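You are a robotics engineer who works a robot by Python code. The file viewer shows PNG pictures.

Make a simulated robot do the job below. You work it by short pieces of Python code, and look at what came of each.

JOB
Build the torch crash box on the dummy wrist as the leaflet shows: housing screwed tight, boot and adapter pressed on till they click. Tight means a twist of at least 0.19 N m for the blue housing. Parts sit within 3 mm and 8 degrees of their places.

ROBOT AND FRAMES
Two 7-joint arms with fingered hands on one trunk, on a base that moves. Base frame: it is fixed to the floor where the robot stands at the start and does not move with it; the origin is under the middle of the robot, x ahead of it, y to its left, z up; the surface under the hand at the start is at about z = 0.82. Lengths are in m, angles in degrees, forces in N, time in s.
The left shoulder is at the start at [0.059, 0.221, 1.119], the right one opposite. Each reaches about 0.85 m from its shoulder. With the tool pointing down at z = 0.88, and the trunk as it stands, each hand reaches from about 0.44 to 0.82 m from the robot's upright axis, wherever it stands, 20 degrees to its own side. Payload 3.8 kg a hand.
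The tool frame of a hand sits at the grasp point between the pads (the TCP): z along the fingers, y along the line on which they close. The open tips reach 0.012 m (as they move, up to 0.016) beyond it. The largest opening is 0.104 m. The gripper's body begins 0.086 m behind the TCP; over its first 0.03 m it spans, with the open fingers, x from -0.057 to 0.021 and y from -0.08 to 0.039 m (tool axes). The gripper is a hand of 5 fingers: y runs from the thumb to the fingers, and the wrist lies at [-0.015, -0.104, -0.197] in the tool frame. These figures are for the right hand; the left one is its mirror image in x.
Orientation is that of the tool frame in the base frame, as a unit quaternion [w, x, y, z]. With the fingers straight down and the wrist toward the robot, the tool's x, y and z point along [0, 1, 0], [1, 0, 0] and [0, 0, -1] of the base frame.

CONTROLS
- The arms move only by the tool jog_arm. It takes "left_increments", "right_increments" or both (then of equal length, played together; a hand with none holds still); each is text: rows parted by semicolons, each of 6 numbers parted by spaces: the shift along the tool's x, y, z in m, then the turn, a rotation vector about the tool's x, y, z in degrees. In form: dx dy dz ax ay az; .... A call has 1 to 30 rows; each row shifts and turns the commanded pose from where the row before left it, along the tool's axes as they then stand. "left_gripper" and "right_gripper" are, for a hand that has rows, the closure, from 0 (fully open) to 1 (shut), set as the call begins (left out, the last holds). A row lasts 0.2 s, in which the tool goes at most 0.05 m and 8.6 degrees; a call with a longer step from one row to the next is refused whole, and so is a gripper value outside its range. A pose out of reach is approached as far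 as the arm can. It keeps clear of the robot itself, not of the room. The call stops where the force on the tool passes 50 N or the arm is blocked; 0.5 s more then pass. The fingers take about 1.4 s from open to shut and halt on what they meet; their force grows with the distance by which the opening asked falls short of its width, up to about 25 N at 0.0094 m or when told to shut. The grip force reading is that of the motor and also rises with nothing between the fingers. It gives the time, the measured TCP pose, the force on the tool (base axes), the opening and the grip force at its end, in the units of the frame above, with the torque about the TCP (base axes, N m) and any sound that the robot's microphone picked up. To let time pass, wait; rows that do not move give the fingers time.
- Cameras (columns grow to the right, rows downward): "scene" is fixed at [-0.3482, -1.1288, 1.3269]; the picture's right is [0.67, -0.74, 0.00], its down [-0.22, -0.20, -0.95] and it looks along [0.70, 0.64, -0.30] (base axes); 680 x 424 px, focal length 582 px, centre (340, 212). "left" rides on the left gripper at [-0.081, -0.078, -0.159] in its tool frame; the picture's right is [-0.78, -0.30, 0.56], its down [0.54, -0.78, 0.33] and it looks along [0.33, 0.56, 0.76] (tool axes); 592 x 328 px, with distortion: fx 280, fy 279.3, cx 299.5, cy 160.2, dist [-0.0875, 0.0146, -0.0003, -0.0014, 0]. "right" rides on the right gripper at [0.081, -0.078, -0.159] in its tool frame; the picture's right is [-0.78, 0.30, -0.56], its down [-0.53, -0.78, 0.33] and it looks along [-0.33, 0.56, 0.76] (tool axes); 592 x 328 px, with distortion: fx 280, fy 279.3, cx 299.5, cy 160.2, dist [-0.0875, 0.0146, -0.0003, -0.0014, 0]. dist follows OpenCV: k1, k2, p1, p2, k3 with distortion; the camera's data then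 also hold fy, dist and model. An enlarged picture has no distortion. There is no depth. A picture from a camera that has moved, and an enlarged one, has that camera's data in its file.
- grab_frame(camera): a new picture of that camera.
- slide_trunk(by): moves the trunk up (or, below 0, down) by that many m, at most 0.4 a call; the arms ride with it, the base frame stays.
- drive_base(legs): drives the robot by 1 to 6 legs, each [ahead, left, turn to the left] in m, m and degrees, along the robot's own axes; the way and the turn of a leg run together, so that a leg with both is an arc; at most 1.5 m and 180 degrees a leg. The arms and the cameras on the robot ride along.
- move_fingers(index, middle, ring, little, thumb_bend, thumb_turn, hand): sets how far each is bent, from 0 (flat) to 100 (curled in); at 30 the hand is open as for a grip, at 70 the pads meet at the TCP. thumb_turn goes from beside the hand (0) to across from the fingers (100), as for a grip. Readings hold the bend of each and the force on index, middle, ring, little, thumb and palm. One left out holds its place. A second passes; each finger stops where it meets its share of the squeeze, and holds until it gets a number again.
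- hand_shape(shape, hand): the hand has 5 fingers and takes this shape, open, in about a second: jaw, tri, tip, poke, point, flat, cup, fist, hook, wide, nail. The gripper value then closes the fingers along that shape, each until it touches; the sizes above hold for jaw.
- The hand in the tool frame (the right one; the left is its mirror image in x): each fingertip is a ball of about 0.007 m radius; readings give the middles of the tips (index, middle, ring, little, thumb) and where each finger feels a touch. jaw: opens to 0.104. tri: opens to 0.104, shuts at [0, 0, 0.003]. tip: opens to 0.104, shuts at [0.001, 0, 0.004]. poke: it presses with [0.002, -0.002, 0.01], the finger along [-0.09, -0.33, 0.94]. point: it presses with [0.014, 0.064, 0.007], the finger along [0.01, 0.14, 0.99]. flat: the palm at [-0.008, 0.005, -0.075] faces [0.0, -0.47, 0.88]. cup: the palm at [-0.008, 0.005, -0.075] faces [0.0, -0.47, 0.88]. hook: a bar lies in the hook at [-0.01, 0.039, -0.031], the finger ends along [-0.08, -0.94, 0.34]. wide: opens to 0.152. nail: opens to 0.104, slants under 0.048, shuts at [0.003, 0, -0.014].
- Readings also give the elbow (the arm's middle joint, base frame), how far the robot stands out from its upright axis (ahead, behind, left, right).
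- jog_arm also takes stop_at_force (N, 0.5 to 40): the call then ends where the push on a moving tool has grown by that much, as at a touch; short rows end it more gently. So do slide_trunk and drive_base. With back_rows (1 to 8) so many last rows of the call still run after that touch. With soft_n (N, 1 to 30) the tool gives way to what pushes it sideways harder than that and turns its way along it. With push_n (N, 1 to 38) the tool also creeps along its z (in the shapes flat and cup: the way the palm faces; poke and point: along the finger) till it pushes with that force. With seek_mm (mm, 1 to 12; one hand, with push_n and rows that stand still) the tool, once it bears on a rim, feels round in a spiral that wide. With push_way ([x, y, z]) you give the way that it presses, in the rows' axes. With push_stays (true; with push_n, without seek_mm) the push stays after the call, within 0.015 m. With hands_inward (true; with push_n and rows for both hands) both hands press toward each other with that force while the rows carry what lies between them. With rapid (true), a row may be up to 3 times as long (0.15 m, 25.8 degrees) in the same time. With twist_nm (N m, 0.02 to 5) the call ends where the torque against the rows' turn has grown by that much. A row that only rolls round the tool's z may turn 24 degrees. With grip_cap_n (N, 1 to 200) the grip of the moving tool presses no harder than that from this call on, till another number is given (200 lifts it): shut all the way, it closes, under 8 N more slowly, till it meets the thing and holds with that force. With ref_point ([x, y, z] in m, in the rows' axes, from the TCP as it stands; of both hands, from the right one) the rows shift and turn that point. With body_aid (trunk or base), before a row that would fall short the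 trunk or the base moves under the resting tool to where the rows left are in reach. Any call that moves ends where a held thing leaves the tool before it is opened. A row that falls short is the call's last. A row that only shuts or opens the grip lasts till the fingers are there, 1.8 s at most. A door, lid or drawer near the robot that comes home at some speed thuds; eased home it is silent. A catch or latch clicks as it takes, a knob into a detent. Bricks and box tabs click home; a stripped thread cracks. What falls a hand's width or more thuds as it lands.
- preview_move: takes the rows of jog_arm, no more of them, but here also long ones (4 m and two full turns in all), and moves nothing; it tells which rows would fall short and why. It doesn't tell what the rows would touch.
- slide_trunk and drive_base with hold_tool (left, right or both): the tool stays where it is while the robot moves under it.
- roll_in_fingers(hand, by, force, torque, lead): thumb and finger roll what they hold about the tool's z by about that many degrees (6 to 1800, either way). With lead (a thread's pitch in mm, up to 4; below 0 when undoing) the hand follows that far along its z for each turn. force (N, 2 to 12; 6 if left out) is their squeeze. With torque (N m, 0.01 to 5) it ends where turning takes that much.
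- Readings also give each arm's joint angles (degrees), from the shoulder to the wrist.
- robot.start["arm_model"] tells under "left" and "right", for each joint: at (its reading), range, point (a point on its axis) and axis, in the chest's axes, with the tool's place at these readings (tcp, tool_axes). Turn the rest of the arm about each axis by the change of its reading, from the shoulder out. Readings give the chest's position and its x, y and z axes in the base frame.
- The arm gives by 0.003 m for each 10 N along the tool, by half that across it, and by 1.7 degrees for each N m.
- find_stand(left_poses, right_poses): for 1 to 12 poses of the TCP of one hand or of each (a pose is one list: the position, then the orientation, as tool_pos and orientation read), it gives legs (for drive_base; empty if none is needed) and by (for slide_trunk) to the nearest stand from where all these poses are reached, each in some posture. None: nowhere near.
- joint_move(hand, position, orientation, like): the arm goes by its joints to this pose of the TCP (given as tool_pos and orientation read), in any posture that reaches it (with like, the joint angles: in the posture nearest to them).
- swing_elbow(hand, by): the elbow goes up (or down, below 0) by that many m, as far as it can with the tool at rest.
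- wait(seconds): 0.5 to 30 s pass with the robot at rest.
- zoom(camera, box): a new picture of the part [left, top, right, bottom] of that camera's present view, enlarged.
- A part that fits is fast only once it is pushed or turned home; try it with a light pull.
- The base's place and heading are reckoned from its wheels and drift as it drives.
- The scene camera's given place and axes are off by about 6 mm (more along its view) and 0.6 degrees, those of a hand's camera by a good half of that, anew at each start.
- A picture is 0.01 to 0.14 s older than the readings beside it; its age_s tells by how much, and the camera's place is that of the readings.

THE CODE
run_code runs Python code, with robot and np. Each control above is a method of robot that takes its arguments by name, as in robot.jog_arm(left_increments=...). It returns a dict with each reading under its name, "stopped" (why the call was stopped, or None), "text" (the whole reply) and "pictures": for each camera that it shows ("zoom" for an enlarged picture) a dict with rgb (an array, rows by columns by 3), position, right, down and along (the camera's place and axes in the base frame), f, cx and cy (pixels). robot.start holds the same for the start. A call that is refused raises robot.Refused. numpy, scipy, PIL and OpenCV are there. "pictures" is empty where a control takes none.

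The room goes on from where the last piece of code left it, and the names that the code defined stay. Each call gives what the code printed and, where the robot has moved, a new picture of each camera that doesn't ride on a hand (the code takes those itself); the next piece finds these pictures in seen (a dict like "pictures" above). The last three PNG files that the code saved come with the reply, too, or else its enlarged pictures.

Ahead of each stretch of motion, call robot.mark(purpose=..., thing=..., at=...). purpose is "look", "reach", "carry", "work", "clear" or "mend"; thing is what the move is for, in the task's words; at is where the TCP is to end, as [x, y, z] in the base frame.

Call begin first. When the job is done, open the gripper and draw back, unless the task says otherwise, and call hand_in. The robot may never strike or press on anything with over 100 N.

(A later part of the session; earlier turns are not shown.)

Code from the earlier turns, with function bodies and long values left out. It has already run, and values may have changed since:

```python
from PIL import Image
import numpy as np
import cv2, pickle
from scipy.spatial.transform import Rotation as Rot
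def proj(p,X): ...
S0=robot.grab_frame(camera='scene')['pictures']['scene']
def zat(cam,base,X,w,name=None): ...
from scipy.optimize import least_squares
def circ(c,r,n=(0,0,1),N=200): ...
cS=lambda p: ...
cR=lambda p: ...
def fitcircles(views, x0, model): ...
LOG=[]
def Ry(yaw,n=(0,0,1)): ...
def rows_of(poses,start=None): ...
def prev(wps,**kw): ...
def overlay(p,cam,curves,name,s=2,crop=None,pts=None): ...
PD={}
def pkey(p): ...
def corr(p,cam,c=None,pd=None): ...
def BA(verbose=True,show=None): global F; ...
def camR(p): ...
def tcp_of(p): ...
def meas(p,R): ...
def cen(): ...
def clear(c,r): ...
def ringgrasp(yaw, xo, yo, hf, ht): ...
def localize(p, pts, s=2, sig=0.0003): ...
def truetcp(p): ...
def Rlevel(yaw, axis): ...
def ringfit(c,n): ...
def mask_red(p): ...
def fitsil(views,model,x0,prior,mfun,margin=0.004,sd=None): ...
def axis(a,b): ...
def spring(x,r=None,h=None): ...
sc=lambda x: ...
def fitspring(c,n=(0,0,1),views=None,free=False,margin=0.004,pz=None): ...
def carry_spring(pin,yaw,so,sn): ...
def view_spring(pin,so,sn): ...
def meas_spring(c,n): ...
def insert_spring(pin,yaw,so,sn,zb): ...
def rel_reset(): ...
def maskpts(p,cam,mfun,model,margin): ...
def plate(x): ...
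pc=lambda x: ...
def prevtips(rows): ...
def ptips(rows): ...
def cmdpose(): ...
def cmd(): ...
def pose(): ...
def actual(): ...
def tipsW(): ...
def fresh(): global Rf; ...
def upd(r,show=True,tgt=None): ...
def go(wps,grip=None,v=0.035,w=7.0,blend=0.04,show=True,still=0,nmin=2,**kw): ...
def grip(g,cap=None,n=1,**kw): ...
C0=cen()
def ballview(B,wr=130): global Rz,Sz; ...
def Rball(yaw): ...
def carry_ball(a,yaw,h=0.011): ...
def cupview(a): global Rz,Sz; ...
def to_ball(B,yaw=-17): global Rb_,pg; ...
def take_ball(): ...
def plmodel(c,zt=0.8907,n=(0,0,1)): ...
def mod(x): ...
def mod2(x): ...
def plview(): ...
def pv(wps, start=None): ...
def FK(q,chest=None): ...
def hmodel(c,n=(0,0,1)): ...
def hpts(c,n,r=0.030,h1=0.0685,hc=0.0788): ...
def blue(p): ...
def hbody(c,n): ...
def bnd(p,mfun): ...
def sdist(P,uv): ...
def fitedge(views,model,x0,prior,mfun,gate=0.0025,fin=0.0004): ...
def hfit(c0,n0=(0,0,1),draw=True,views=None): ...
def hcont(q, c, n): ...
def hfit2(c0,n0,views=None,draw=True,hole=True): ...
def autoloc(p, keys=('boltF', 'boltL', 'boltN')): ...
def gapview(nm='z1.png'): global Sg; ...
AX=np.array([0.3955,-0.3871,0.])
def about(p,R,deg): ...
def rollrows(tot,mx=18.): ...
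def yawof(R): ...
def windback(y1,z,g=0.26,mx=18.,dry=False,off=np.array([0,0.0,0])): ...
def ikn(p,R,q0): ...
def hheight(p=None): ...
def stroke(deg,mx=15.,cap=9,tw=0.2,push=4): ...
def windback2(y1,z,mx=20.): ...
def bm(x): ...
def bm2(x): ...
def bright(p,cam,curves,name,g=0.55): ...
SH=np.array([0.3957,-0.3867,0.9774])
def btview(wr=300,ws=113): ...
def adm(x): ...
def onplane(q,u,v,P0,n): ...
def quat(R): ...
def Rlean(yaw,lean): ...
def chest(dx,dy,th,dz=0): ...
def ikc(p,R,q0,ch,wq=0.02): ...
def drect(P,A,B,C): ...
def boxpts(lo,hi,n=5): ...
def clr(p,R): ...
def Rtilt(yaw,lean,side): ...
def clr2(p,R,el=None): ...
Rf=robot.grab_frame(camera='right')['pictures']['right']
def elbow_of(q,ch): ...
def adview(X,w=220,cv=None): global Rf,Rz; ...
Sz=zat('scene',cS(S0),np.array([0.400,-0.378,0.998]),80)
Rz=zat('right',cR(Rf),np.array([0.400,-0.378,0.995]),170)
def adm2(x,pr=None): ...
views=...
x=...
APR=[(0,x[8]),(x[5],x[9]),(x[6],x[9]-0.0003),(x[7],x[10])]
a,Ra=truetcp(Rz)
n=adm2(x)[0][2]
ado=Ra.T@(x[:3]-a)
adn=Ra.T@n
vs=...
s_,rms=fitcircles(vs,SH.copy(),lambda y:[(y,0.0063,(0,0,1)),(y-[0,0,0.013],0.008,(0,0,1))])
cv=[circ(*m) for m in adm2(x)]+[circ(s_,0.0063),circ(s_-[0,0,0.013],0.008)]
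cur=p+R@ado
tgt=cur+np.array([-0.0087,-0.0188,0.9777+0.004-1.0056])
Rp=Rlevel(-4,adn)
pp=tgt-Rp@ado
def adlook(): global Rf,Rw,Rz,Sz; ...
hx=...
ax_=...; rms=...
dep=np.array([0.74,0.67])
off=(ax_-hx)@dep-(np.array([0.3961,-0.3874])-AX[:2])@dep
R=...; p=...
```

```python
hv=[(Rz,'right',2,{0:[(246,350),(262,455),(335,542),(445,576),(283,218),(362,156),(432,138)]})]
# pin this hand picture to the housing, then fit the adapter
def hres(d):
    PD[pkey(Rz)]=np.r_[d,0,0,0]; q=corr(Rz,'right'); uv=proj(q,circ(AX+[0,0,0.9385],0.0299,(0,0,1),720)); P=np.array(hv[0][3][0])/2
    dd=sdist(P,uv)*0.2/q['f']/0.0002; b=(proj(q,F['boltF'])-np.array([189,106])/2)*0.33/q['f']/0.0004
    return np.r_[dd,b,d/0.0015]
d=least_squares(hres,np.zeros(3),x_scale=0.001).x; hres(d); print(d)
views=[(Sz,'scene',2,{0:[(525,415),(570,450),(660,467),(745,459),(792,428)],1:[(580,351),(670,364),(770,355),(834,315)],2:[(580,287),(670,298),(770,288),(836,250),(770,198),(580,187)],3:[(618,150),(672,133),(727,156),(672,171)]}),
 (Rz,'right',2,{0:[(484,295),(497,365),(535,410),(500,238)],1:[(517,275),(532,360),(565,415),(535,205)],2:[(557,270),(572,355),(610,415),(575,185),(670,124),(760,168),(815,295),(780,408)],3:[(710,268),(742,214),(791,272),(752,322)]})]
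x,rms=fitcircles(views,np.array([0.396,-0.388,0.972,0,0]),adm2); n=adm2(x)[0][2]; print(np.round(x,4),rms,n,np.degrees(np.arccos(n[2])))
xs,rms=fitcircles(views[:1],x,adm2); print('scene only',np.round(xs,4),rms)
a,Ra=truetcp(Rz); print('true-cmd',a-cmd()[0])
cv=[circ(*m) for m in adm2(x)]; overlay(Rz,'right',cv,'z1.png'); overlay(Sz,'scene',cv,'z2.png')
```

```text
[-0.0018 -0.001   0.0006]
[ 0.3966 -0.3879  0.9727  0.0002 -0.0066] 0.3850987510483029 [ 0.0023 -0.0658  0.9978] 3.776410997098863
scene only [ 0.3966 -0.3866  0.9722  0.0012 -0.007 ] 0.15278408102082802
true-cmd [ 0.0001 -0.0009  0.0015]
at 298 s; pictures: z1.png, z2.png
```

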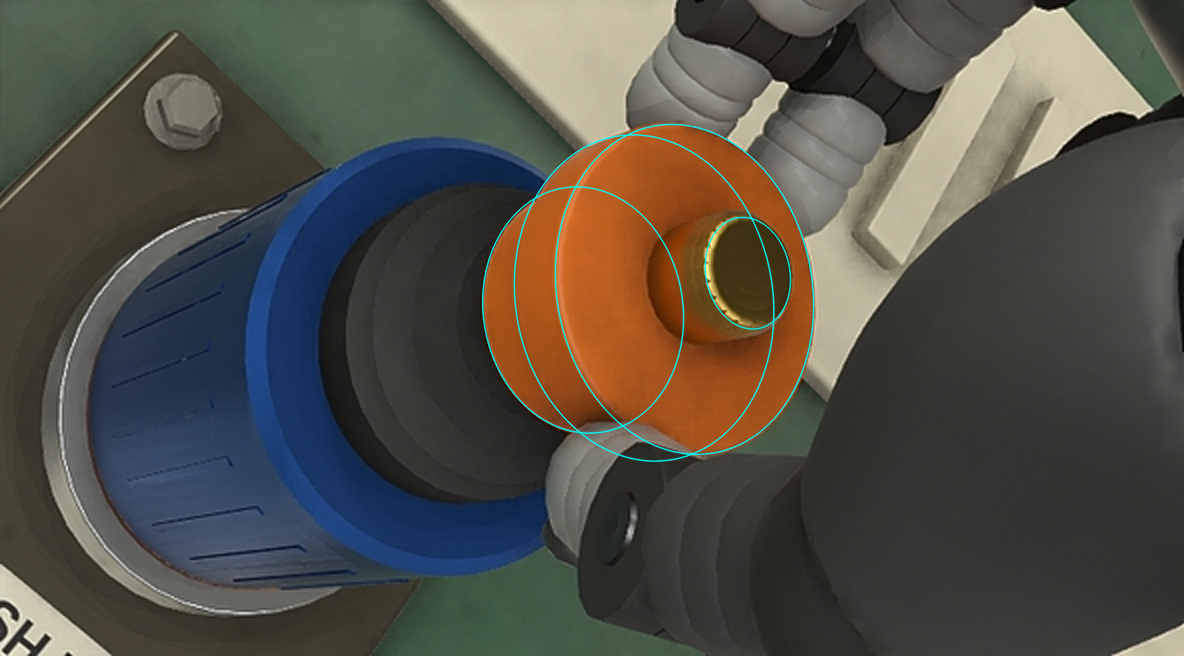

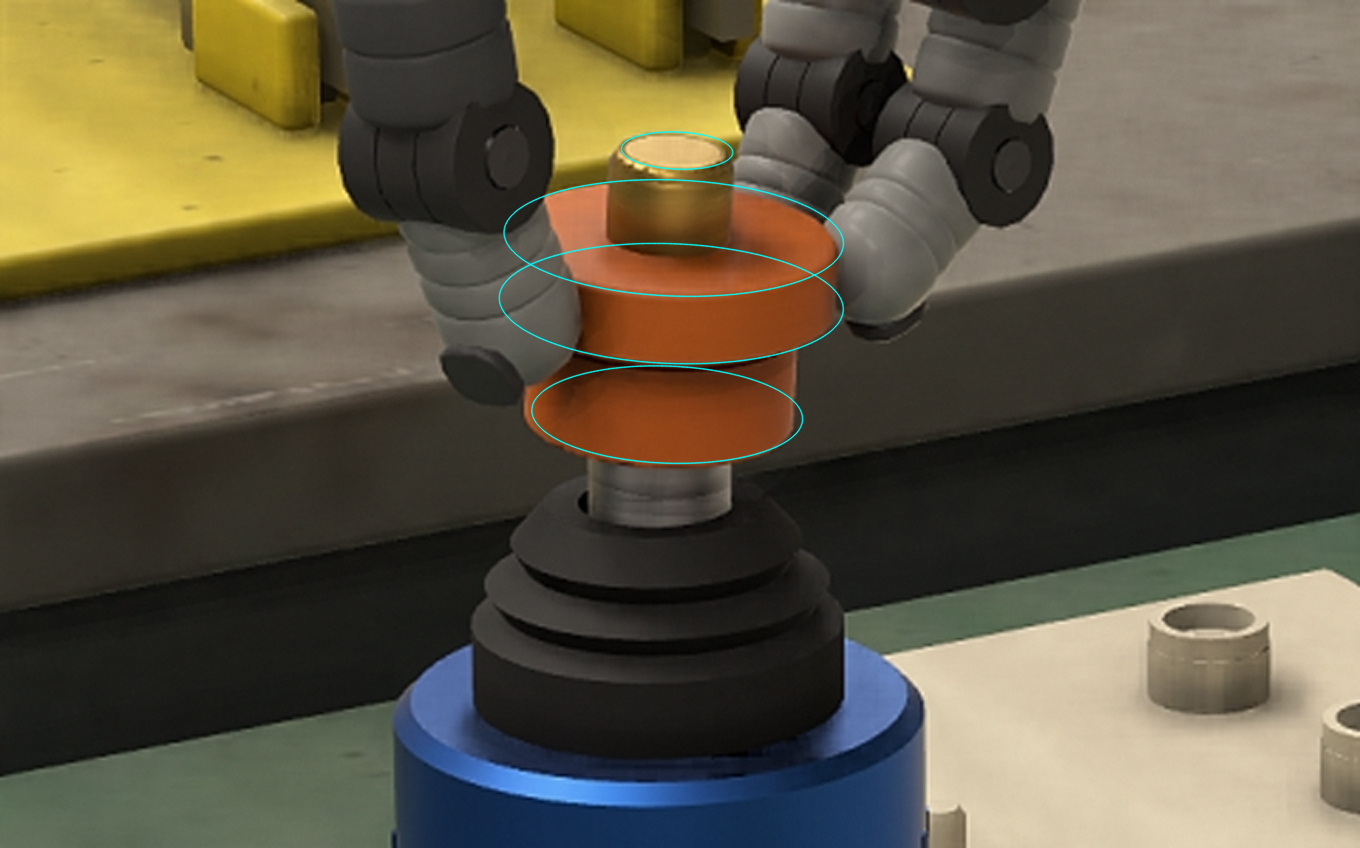

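```python
p,R=cmd(); piv=np.array([0.3965,-0.3878,0.974]); nn=np.array([0.005,-0.066,1]); nn/=np.linalg.norm(nn)
rv=np.cross(nn,[0,0,1.])*0.85
robot.mark(purpose='work',thing='orange adapter',at=[float(p[0]),float(p[1]),0.985])
ps=[]
for f,z in ((0.4,0),(0.8,0),(1,0.0003),(1,0.0012),(1,0.0022),(1,0.0032),(1,0.0042),(1,0.0052),(1,0.0062),(1,0.0072),(1,0.0082)):
    Q=Rot.from_rotvec(rv*f).as_matrix(); ps.append((piv+Q@(p-piv)+np.array([-0.0002,0.0005,0])*f-[0,0,z],Q@R))
print(ps[2][0]-p)
upd(robot.jog_arm(right_increments=rows_of(ps),stop_at_force=5),True,ps[-1]); adlook()
```

```text
[-0.0003  0.0015 -0.0003]
t 300.2 stop stopped in row 8 (right hand): the force on the tool changed by as much as was asked; the commanded pose now lies on the row's line, as far along as the tool got cmd [ 0.3973 -0.3869  0.991 ] err [0.1 0.6 1.2] yaw -3.9 z [-0.022 -0.088] F [1.1, -0.3, 1.4] T [0.01, -0.02, 0.03] w 0.0297 ff [4.9, 2.6, 0.0, 0.0, 6.5, 0.0] J [84.3, 110.0, -61.1, 135.5, 80.3, -67.9, 33.6]
  >> ['roll: [50.0, -130.0]', "stopped in row 8 (right hand): the force on the tool changed by as much as was asked; the commanded pose now lies on the row's line, as far along as the tool got"] [[0.0081, 0.017, 0.004], [-0.0069, 0.016, 0.0039], None, None, [-0.0004, -0.0191, 0.003]]
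[ 0.3966 -0.3876  0.9709]
at 300 s; pictures: scene, z2.png, z1.png
```

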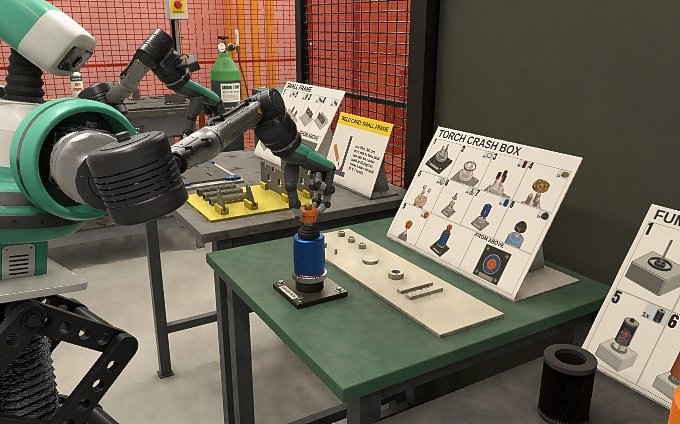

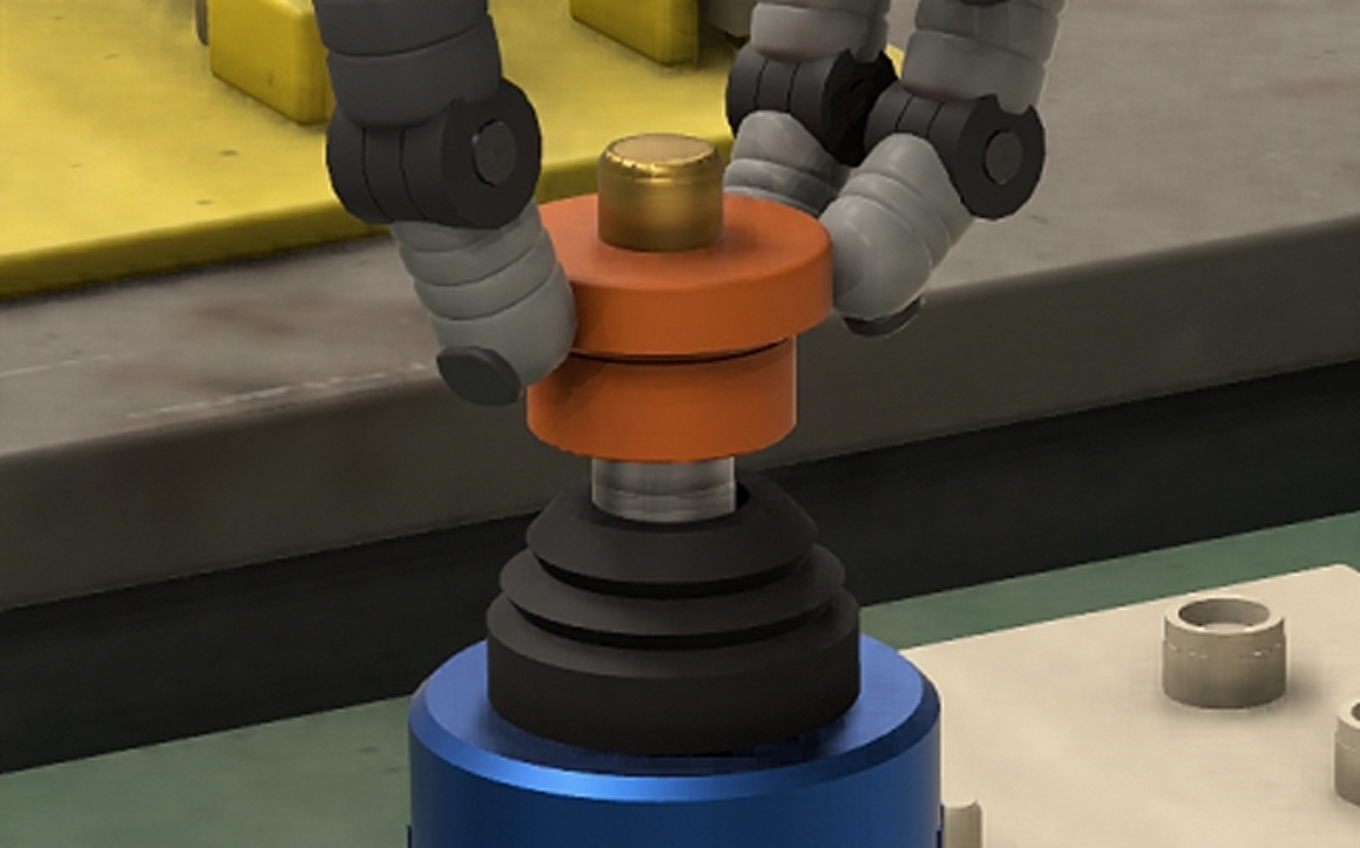

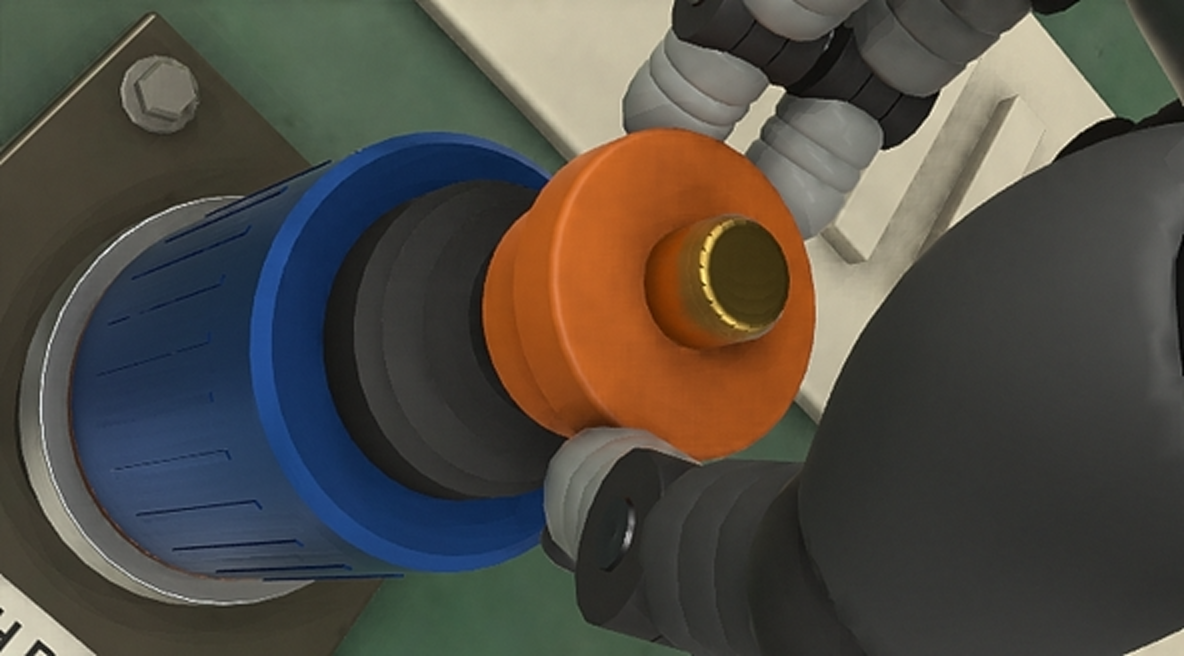

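```python
Sa0=zat('scene',cS(S0),np.array([C0[0],C0[1],0.972]),60)
r=upd(robot.jog_arm(right_increments='; '.join(['0 0 0 0 0 0']*7),right_gripper=1.0,grip_cap_n=18,push_n=12),True,'lost')
Sa1=zat('scene',cS(S0),np.array([C0[0],C0[1],0.972]),60)
def pair(*ps):
    im=np.concatenate([p_['rgb'][:,170:510] for p_ in ps],1); im=(255*(im/255.)**0.75).astype(np.uint8); Image.fromarray(cv2.resize(im,None,fx=1.8,fy=1.8,interpolation=cv2.INTER_CUBIC)).save('z1.png')
pair(Sa0,Sa1)
```

```text
t 301.9 stop None cmd [ 0.3967 -0.3876  0.9828] err [0.4 0.1 6.1] yaw -3.9 z [-0.016 -0.094] F [1.0, 0.3, 10.5] T [0.03, -0.05, -0.02] w 0.0278 ff [12.5, 9.3, 0.1, 0.1, 19.6, 0.1] J [83.9, 110.4, -61.5, 135.8, 79.3, -67.1, 33.9]
  >> ['roll: [60.0, -130.0]'] [[0.0083, 0.0163, 0.0052], [-0.0067, 0.0169, 0.0031], None, None, [0.0004, -0.0196, 0.0033]]
at 302 s; pictures: scene, z1.png
```

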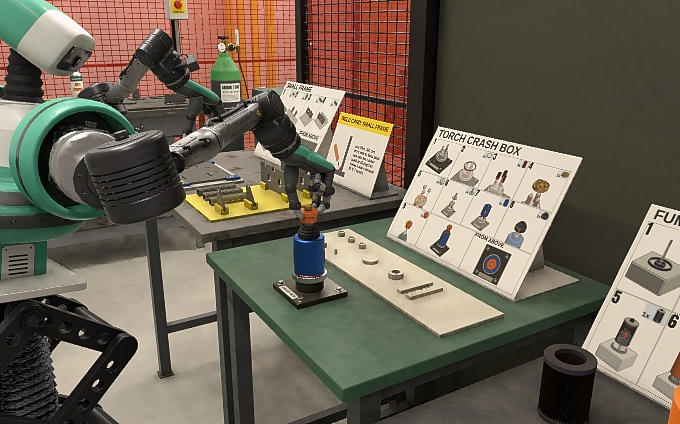

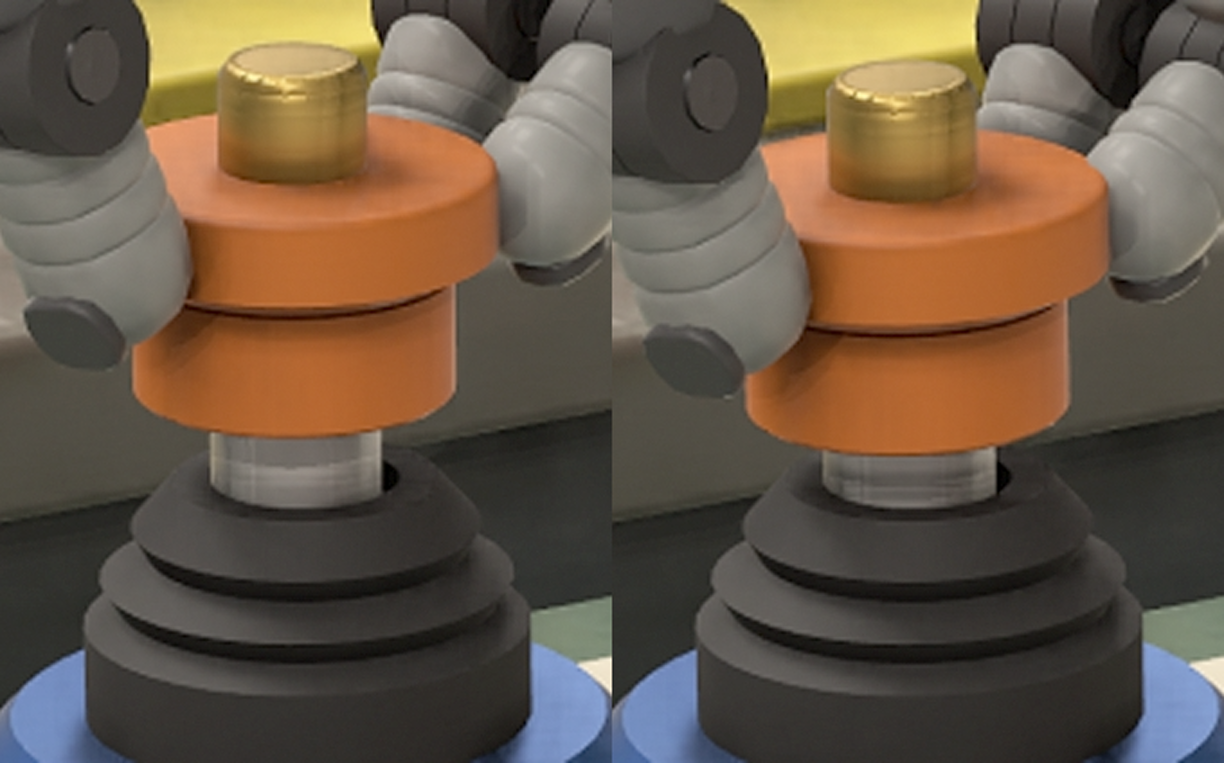

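```python
r=upd(robot.jog_arm(right_increments='; '.join(['0 0 0 0 0 0']*7),right_gripper=1.0,grip_cap_n=25,push_n=18),True,'lost')
Sa2=zat('scene',cS(S0),np.array([C0[0],C0[1],0.972]),60); pair(Sa0,Sa1,Sa2)
```

```text
t 303.5 stop None cmd [ 0.3966 -0.3883  0.9751] err [0.3 1.2 9.8] yaw -3.9 z [-0.014 -0.097] F [0.1, -0.1, 17.1] T [0.04, -0.02, 0.01] w 0.0259 ff [15.5, 12.7, 0.0, 0.1, 27.5, 0.0] J [83.4, 110.6, -62.2, 136.0, 78.5, -65.9, 34.2]
  >> ['roll: [60.0, -130.0]', 'heard: snap'] [[0.0076, 0.0174, 0.0054], [-0.0062, 0.016, 0.0031], None, None, [-0.0003, -0.0184, 0.0035]]
at 304 s; pictures: scene, z1.png
```

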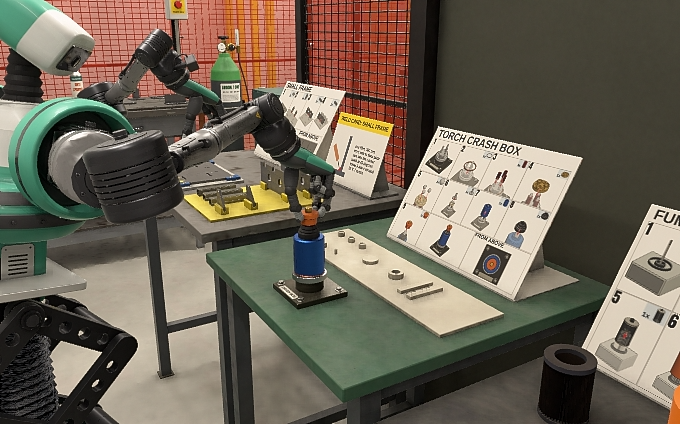

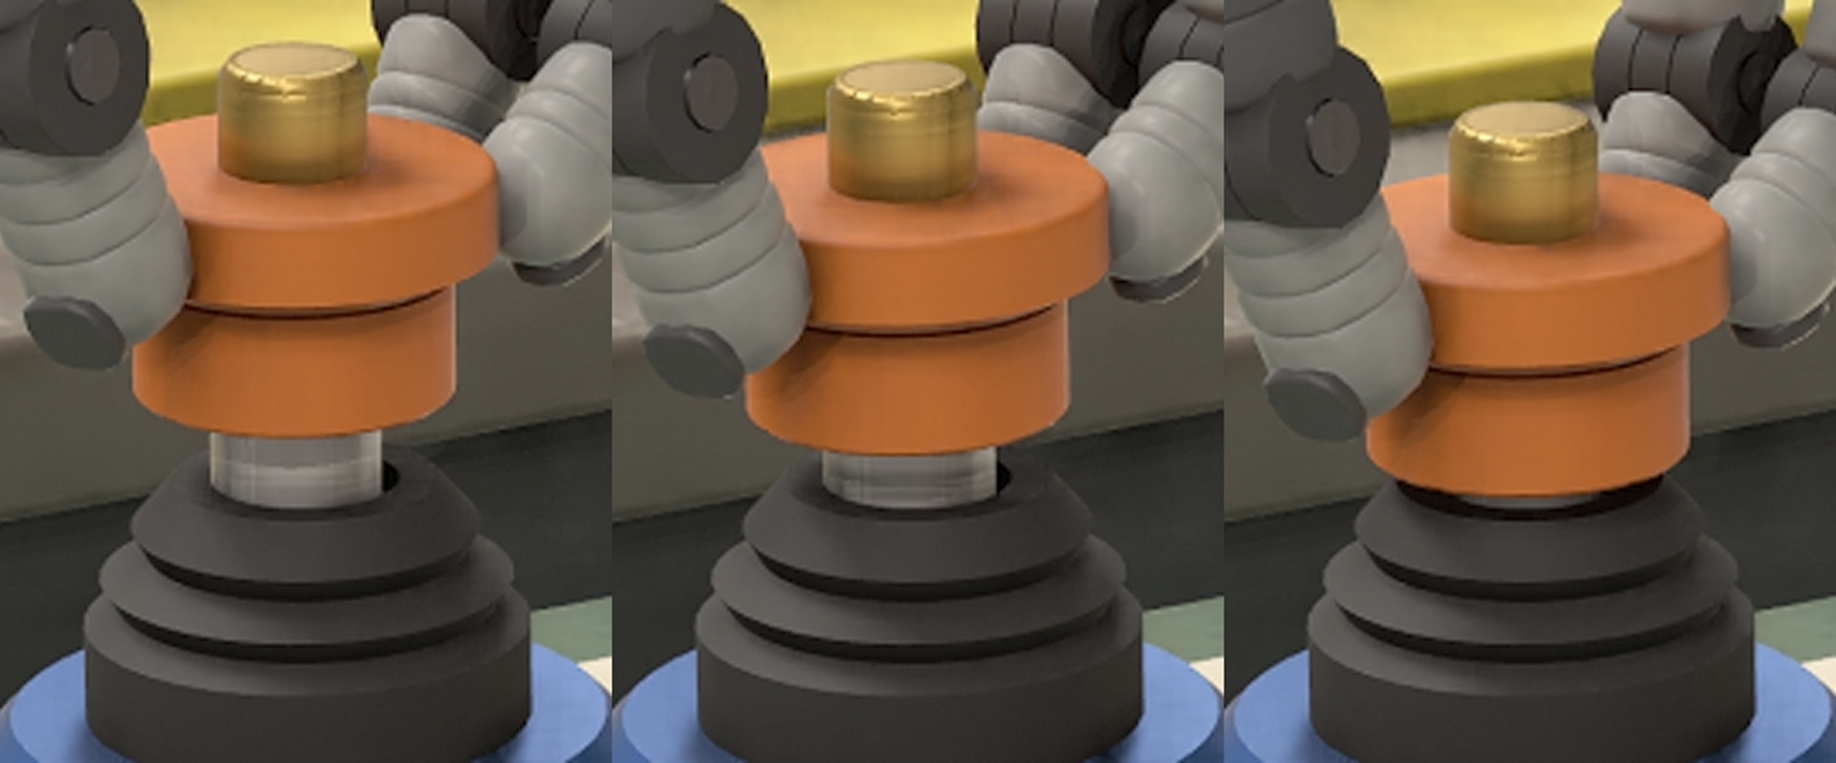

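```python
p,R=cmd()
ps=[(p+[0,0.0004*min(1,z/0.008),z],R) for z in (0.002,0.005,0.008,0.0105,0.012,0.013,0.013,0.013,0.013)]
r=upd(robot.jog_arm(right_increments=rows_of(ps)),True,ps[-1])
Sa3=zat('scene',cS(S0),np.array([C0[0],C0[1],0.972]),60); pair(Sa0,Sa2,Sa3)
```

```text
t 305.4 stop None cmd [ 0.3966 -0.3879  0.9881] err [ 0.1  0.5 -0.2] yaw -3.9 z [-0.024 -0.092] F [0.3, 1.9, -6.2] T [-0.01, -0.08, -0.01] w 0.0253 ff [14.7, 9.4, 0.1, 0.0, 22.7, 0.1] J [83.5, 110.5, -61.2, 135.8, 79.7, -67.0, 33.6]
  >> ['roll: [60.0, -130.0]'] [[0.0077, 0.0168, 0.0049], [-0.0071, 0.0162, 0.0043], None, None, [0.0007, -0.0188, 0.0025]]
at 305 s; pictures: scene, z1.png
```

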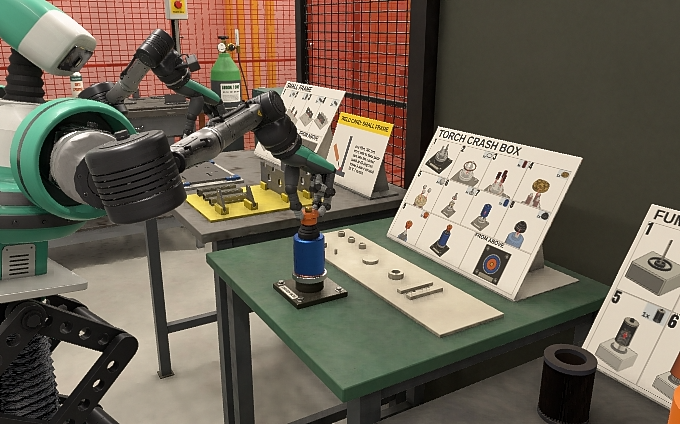

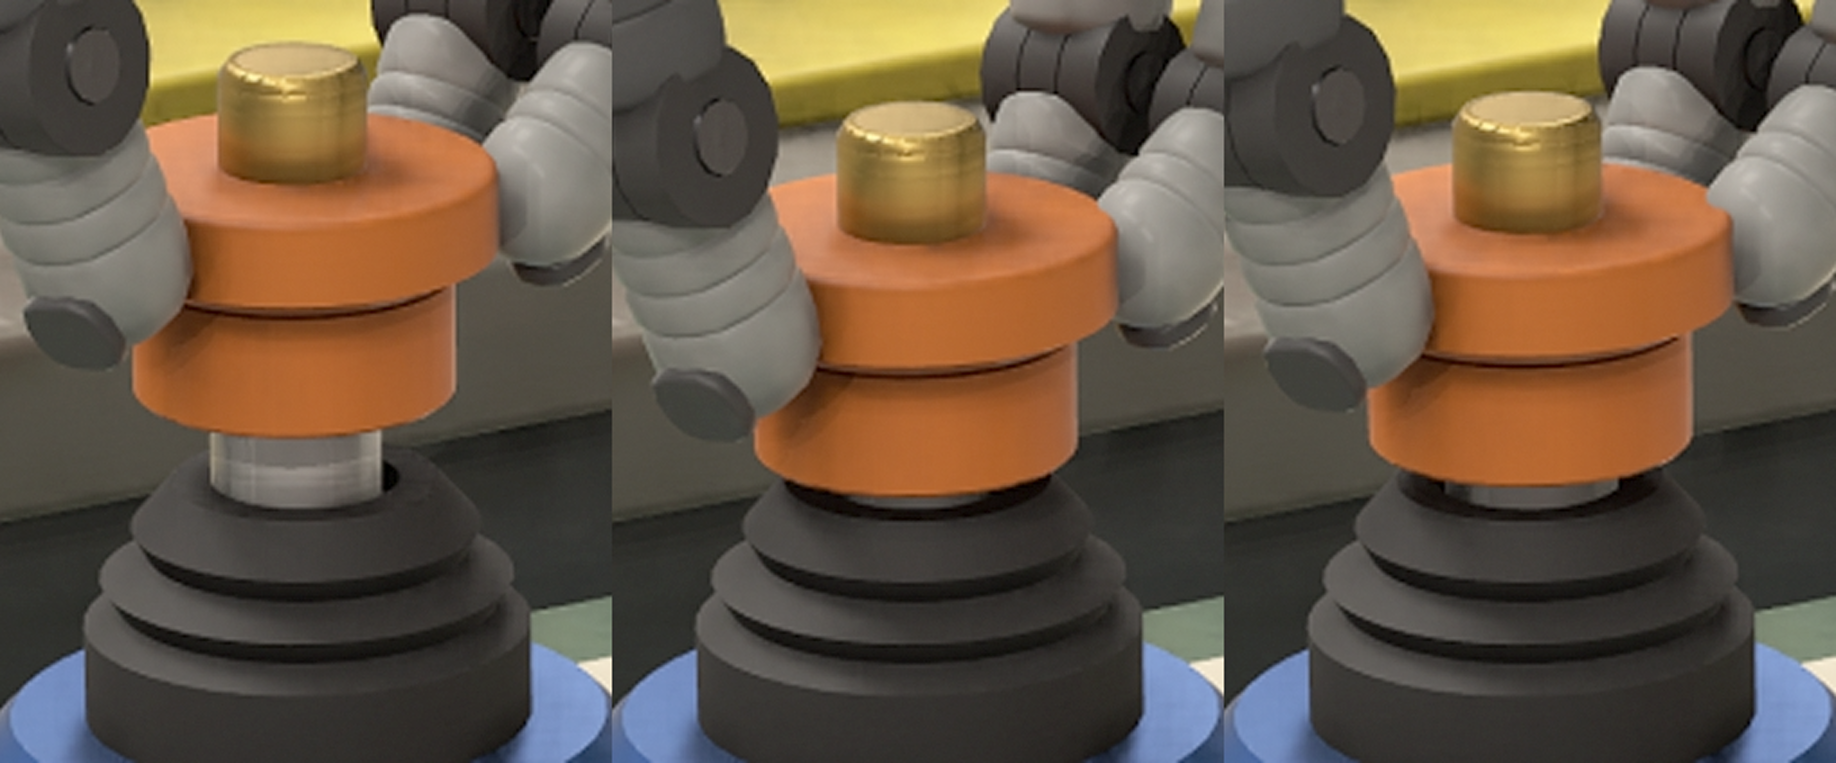

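```python
p,R=cmd()
ps=[(p+[0,0,-z],R) for z in (0.0015,0.003,0.0038)]
r=upd(robot.jog_arm(right_increments=rows_of(ps)),True,ps[-1])
robot.mark(purpose='clear',thing='orange adapter',at=[0.42,-0.47,1.09])
grip(0.45)
p,R=cmd()
wps=[(p+[0,0,0.05],R),(np.array([0.405,-0.41,1.075]),Ry(-6)),(np.array([0.42,-0.47,1.09]),Ry(-10))]
r=prev(wps,v=0.022,blend=0.02)
if r['text'].startswith('every'): go(wps,grip=0.0,v=0.022,blend=0.02)
Sfin=zat('scene',cS(S0),np.array([C0[0],C0[1],0.92]),190); overlay(Sfin,'scene',[],'z2.png')
Sa4=zat('scene',cS(S0),np.array([C0[0],C0[1],0.972]),60); pair(Sa2,Sa3,Sa4)
Rf=robot.grab_frame(camera='right')['pictures']['right']; Rz=zat('right',cR(Rf),np.array([C0[0],C0[1],0.93]),220); overlay(Rz,'right',[],'z3.png')
```

```text
t 306.3 stop None cmd [ 0.3966 -0.3879  0.9843] err [0.7 0.3 1.3] yaw -3.9 z [-0.02  -0.095] F [0.5, -0.1, 3.4] T [-0.02, -0.02, -0.01] w 0.0257 ff [14.9, 10.4, 0.0, 0.0, 24.7, 0.1] J [83.2, 110.5, -61.5, 135.8, 79.1, -66.6, 34.0]
  >> ['roll: [60.0, -130.0]'] [[0.0074, 0.0171, 0.0051], [-0.0079, 0.0157, 0.0033], None, None, [0.0015, -0.0192, 0.0036]]
t 308.1 stop None cmd [ 0.3966 -0.3879  0.9843] err [0.4 0.3 0.9] yaw -3.9 z [-0.024 -0.095] F [1.1, -0.6, 0.0] T [-0.02, 0.02, -0.01] w 0.0578 ff [0.1, 0.0, 0.0, 0.0, 0.0, 0.1] J [83.0, 110.5, -61.6, 135.9, 79.0, -66.5, 34.0]
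  >> ['roll: [60.0, -130.0]'] None
  tips [[0.0076, 0.0358, 0.0042], [-0.0091, 0.0348, 0.0041], [-0.0004, -0.0365, 0.0032]]
10 every row is in reach
right fingertips at the last pose, as now bent (base frame): [[0.457, -0.468, 1.086], [0.453, -0.485, 1.086], [0.409, -0.493, 1.145], [0.406, -0.504, 1.152], [0.383, -0.463, 1.087]]
t 310.6 stop None cmd [ 0.42 -0.47  1.09] err [-0.9  0.6  0.7] yaw -9.9 z [-0.001  0.004] F [-1.6, 0.4, 0.3] T [0.0, 0.02, 0.01] w 0.0987 ff [0.0, 0.0, 0.0, 0.1, 0.0, 0.1] J [86.3, 104.6, -48.5, 113.3, 91.4, -79.7, 22.0]
  >> ['roll: [50.0, -90.0]'] None
at 311 s; pictures: scene, z2.png, z1.png, z3.png
```

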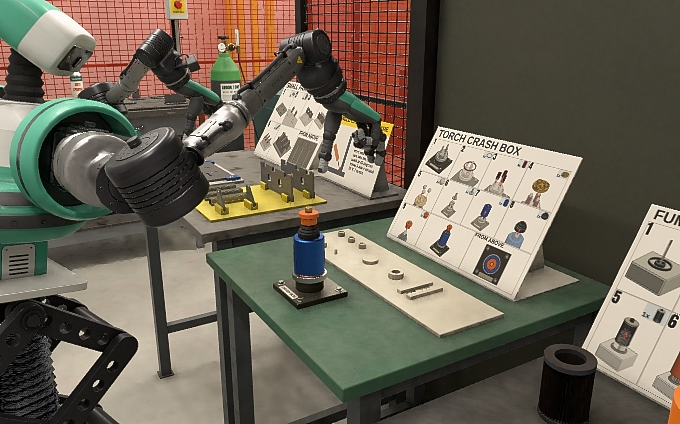

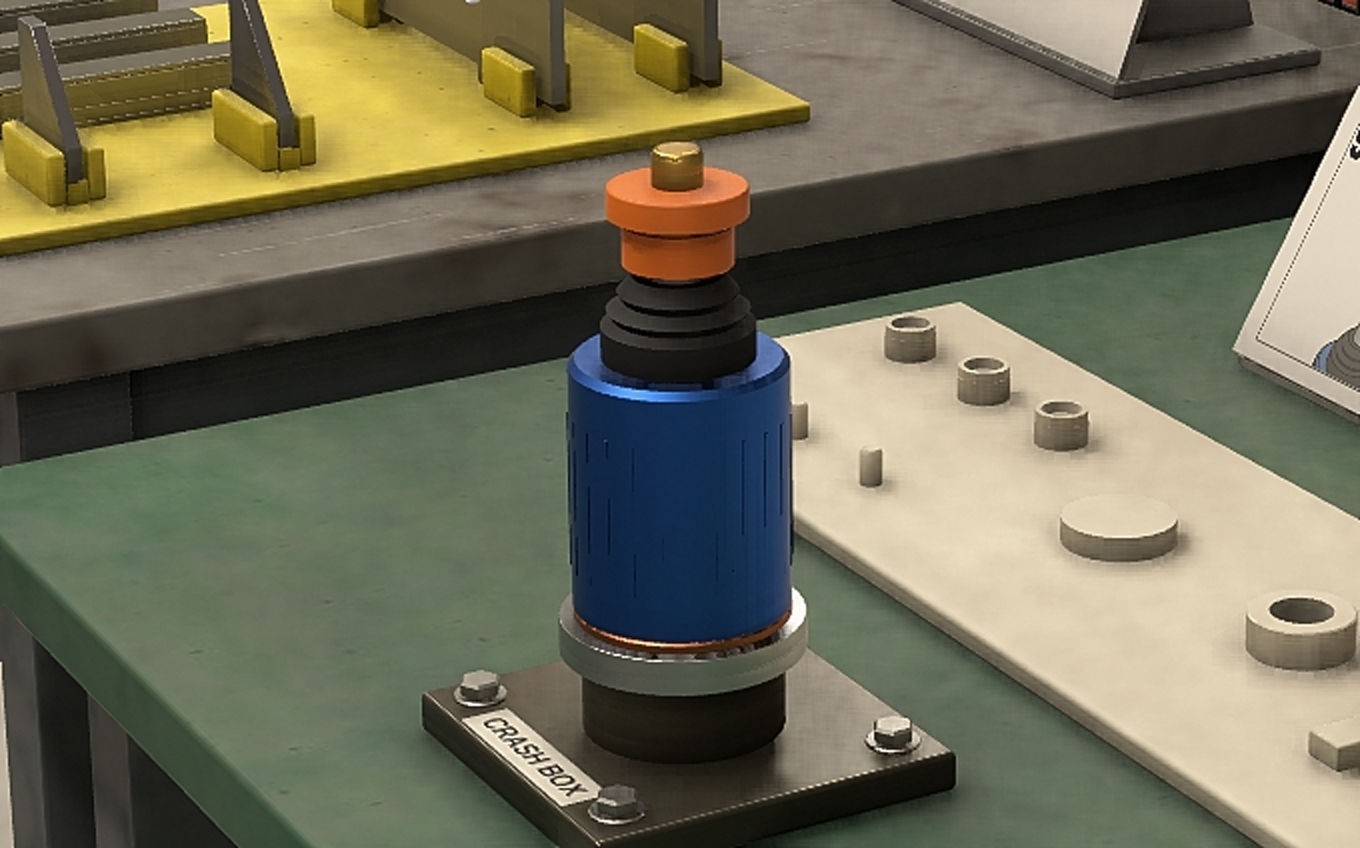

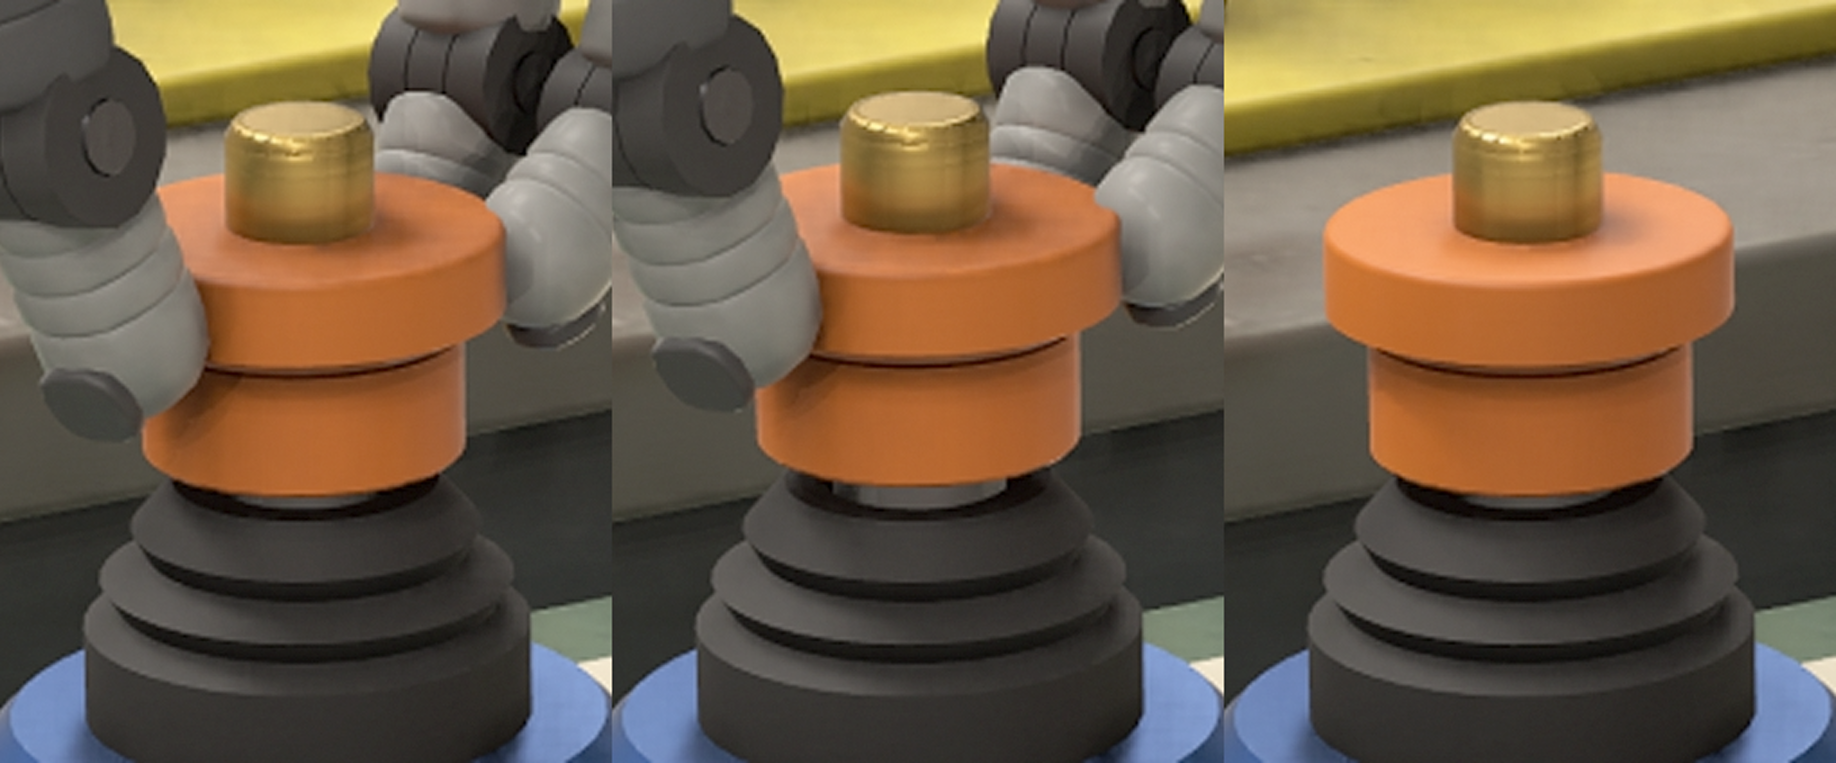

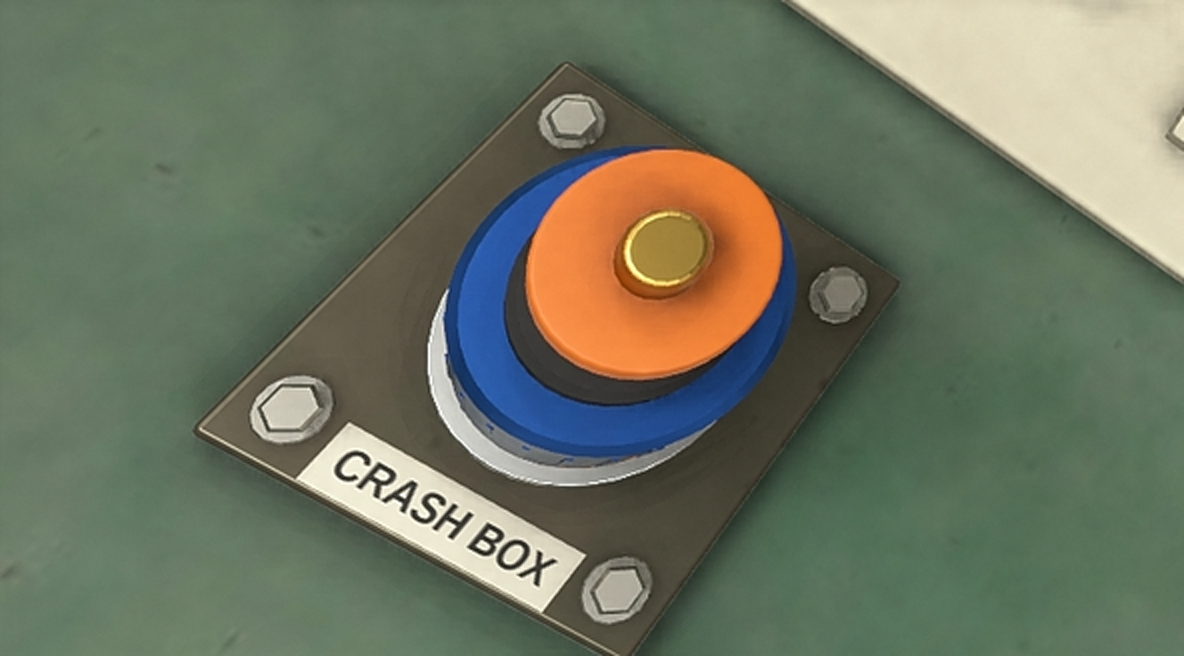

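```python
localize(Rz,{'boltF':(575,115),'boltL':(291,405),'boltN':(618,590),'boltR':(845,292),'labA':(349,423),'labB':(297,479)})
sc=1.8; o=lambda u,v:(u-1224+170*sc,v)
views=[(Sa4,'scene',sc,{0:[o(1371,455),o(1440,488),o(1530,496),o(1620,485),o(1693,445)],1:[o(1327,315),o(1420,358),o(1530,366),o(1650,350),o(1734,305)],2:[o(1326,235),o(1530,288),o(1732,225),o(1430,178),o(1630,176)],3:[o(1463,123),o(1528,102),o(1592,120),o(1528,140)]}),
       (Rz,'right',2,{2:[(528,275),(560,340),(635,372),(720,352),(781,245),(750,175),(675,150),(590,175)],3:[(626,252),(670,214),(707,248),(663,285)]})]
x,rms=fitcircles(views,np.array([0.3955,-0.387,0.966,0,0]),adm2); n=adm2(x)[0][2]
print('adapter off axis mm',np.round((x[:2]-AX[:2])*1000,1),'bottom z',round(x[2],4),'tilt %.1f'%np.degrees(np.arccos(n[2])),rms)
old=Sg; gapview('z3.png'); print('housing bottom',hheight())
a_=old['rgb'][300:400,240:450]; b_=Sg['rgb'][300:400,240:450]
Image.fromarray(cv2.resize(np.concatenate([a_,b_],0),None,fx=5,fy=5,interpolation=cv2.INTER_CUBIC)).save('z3.png')
print('sounds',[(l['clock'],l['heard']) for l in LOG if l.get('heard')])
Sn=robot.grab_frame(camera='scene')['pictures']['scene']
Image.fromarray(cv2.resize(np.concatenate([robot.start['pictures']['scene']['rgb'],Sn['rgb']],0),None,fx=1.6,fy=1.6,interpolation=cv2.INTER_CUBIC)).save('z1.png')
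```

```text
adapter off axis mm [ 0.1 -0. ] bottom z 0.9659 tilt 1.4 0.3480202135665666
housing bottom 0.8696000000000011
sounds [(269.7, 'snap'), (303.5, 'snap')]
at 311 s; pictures: z3.png, z1.png
```

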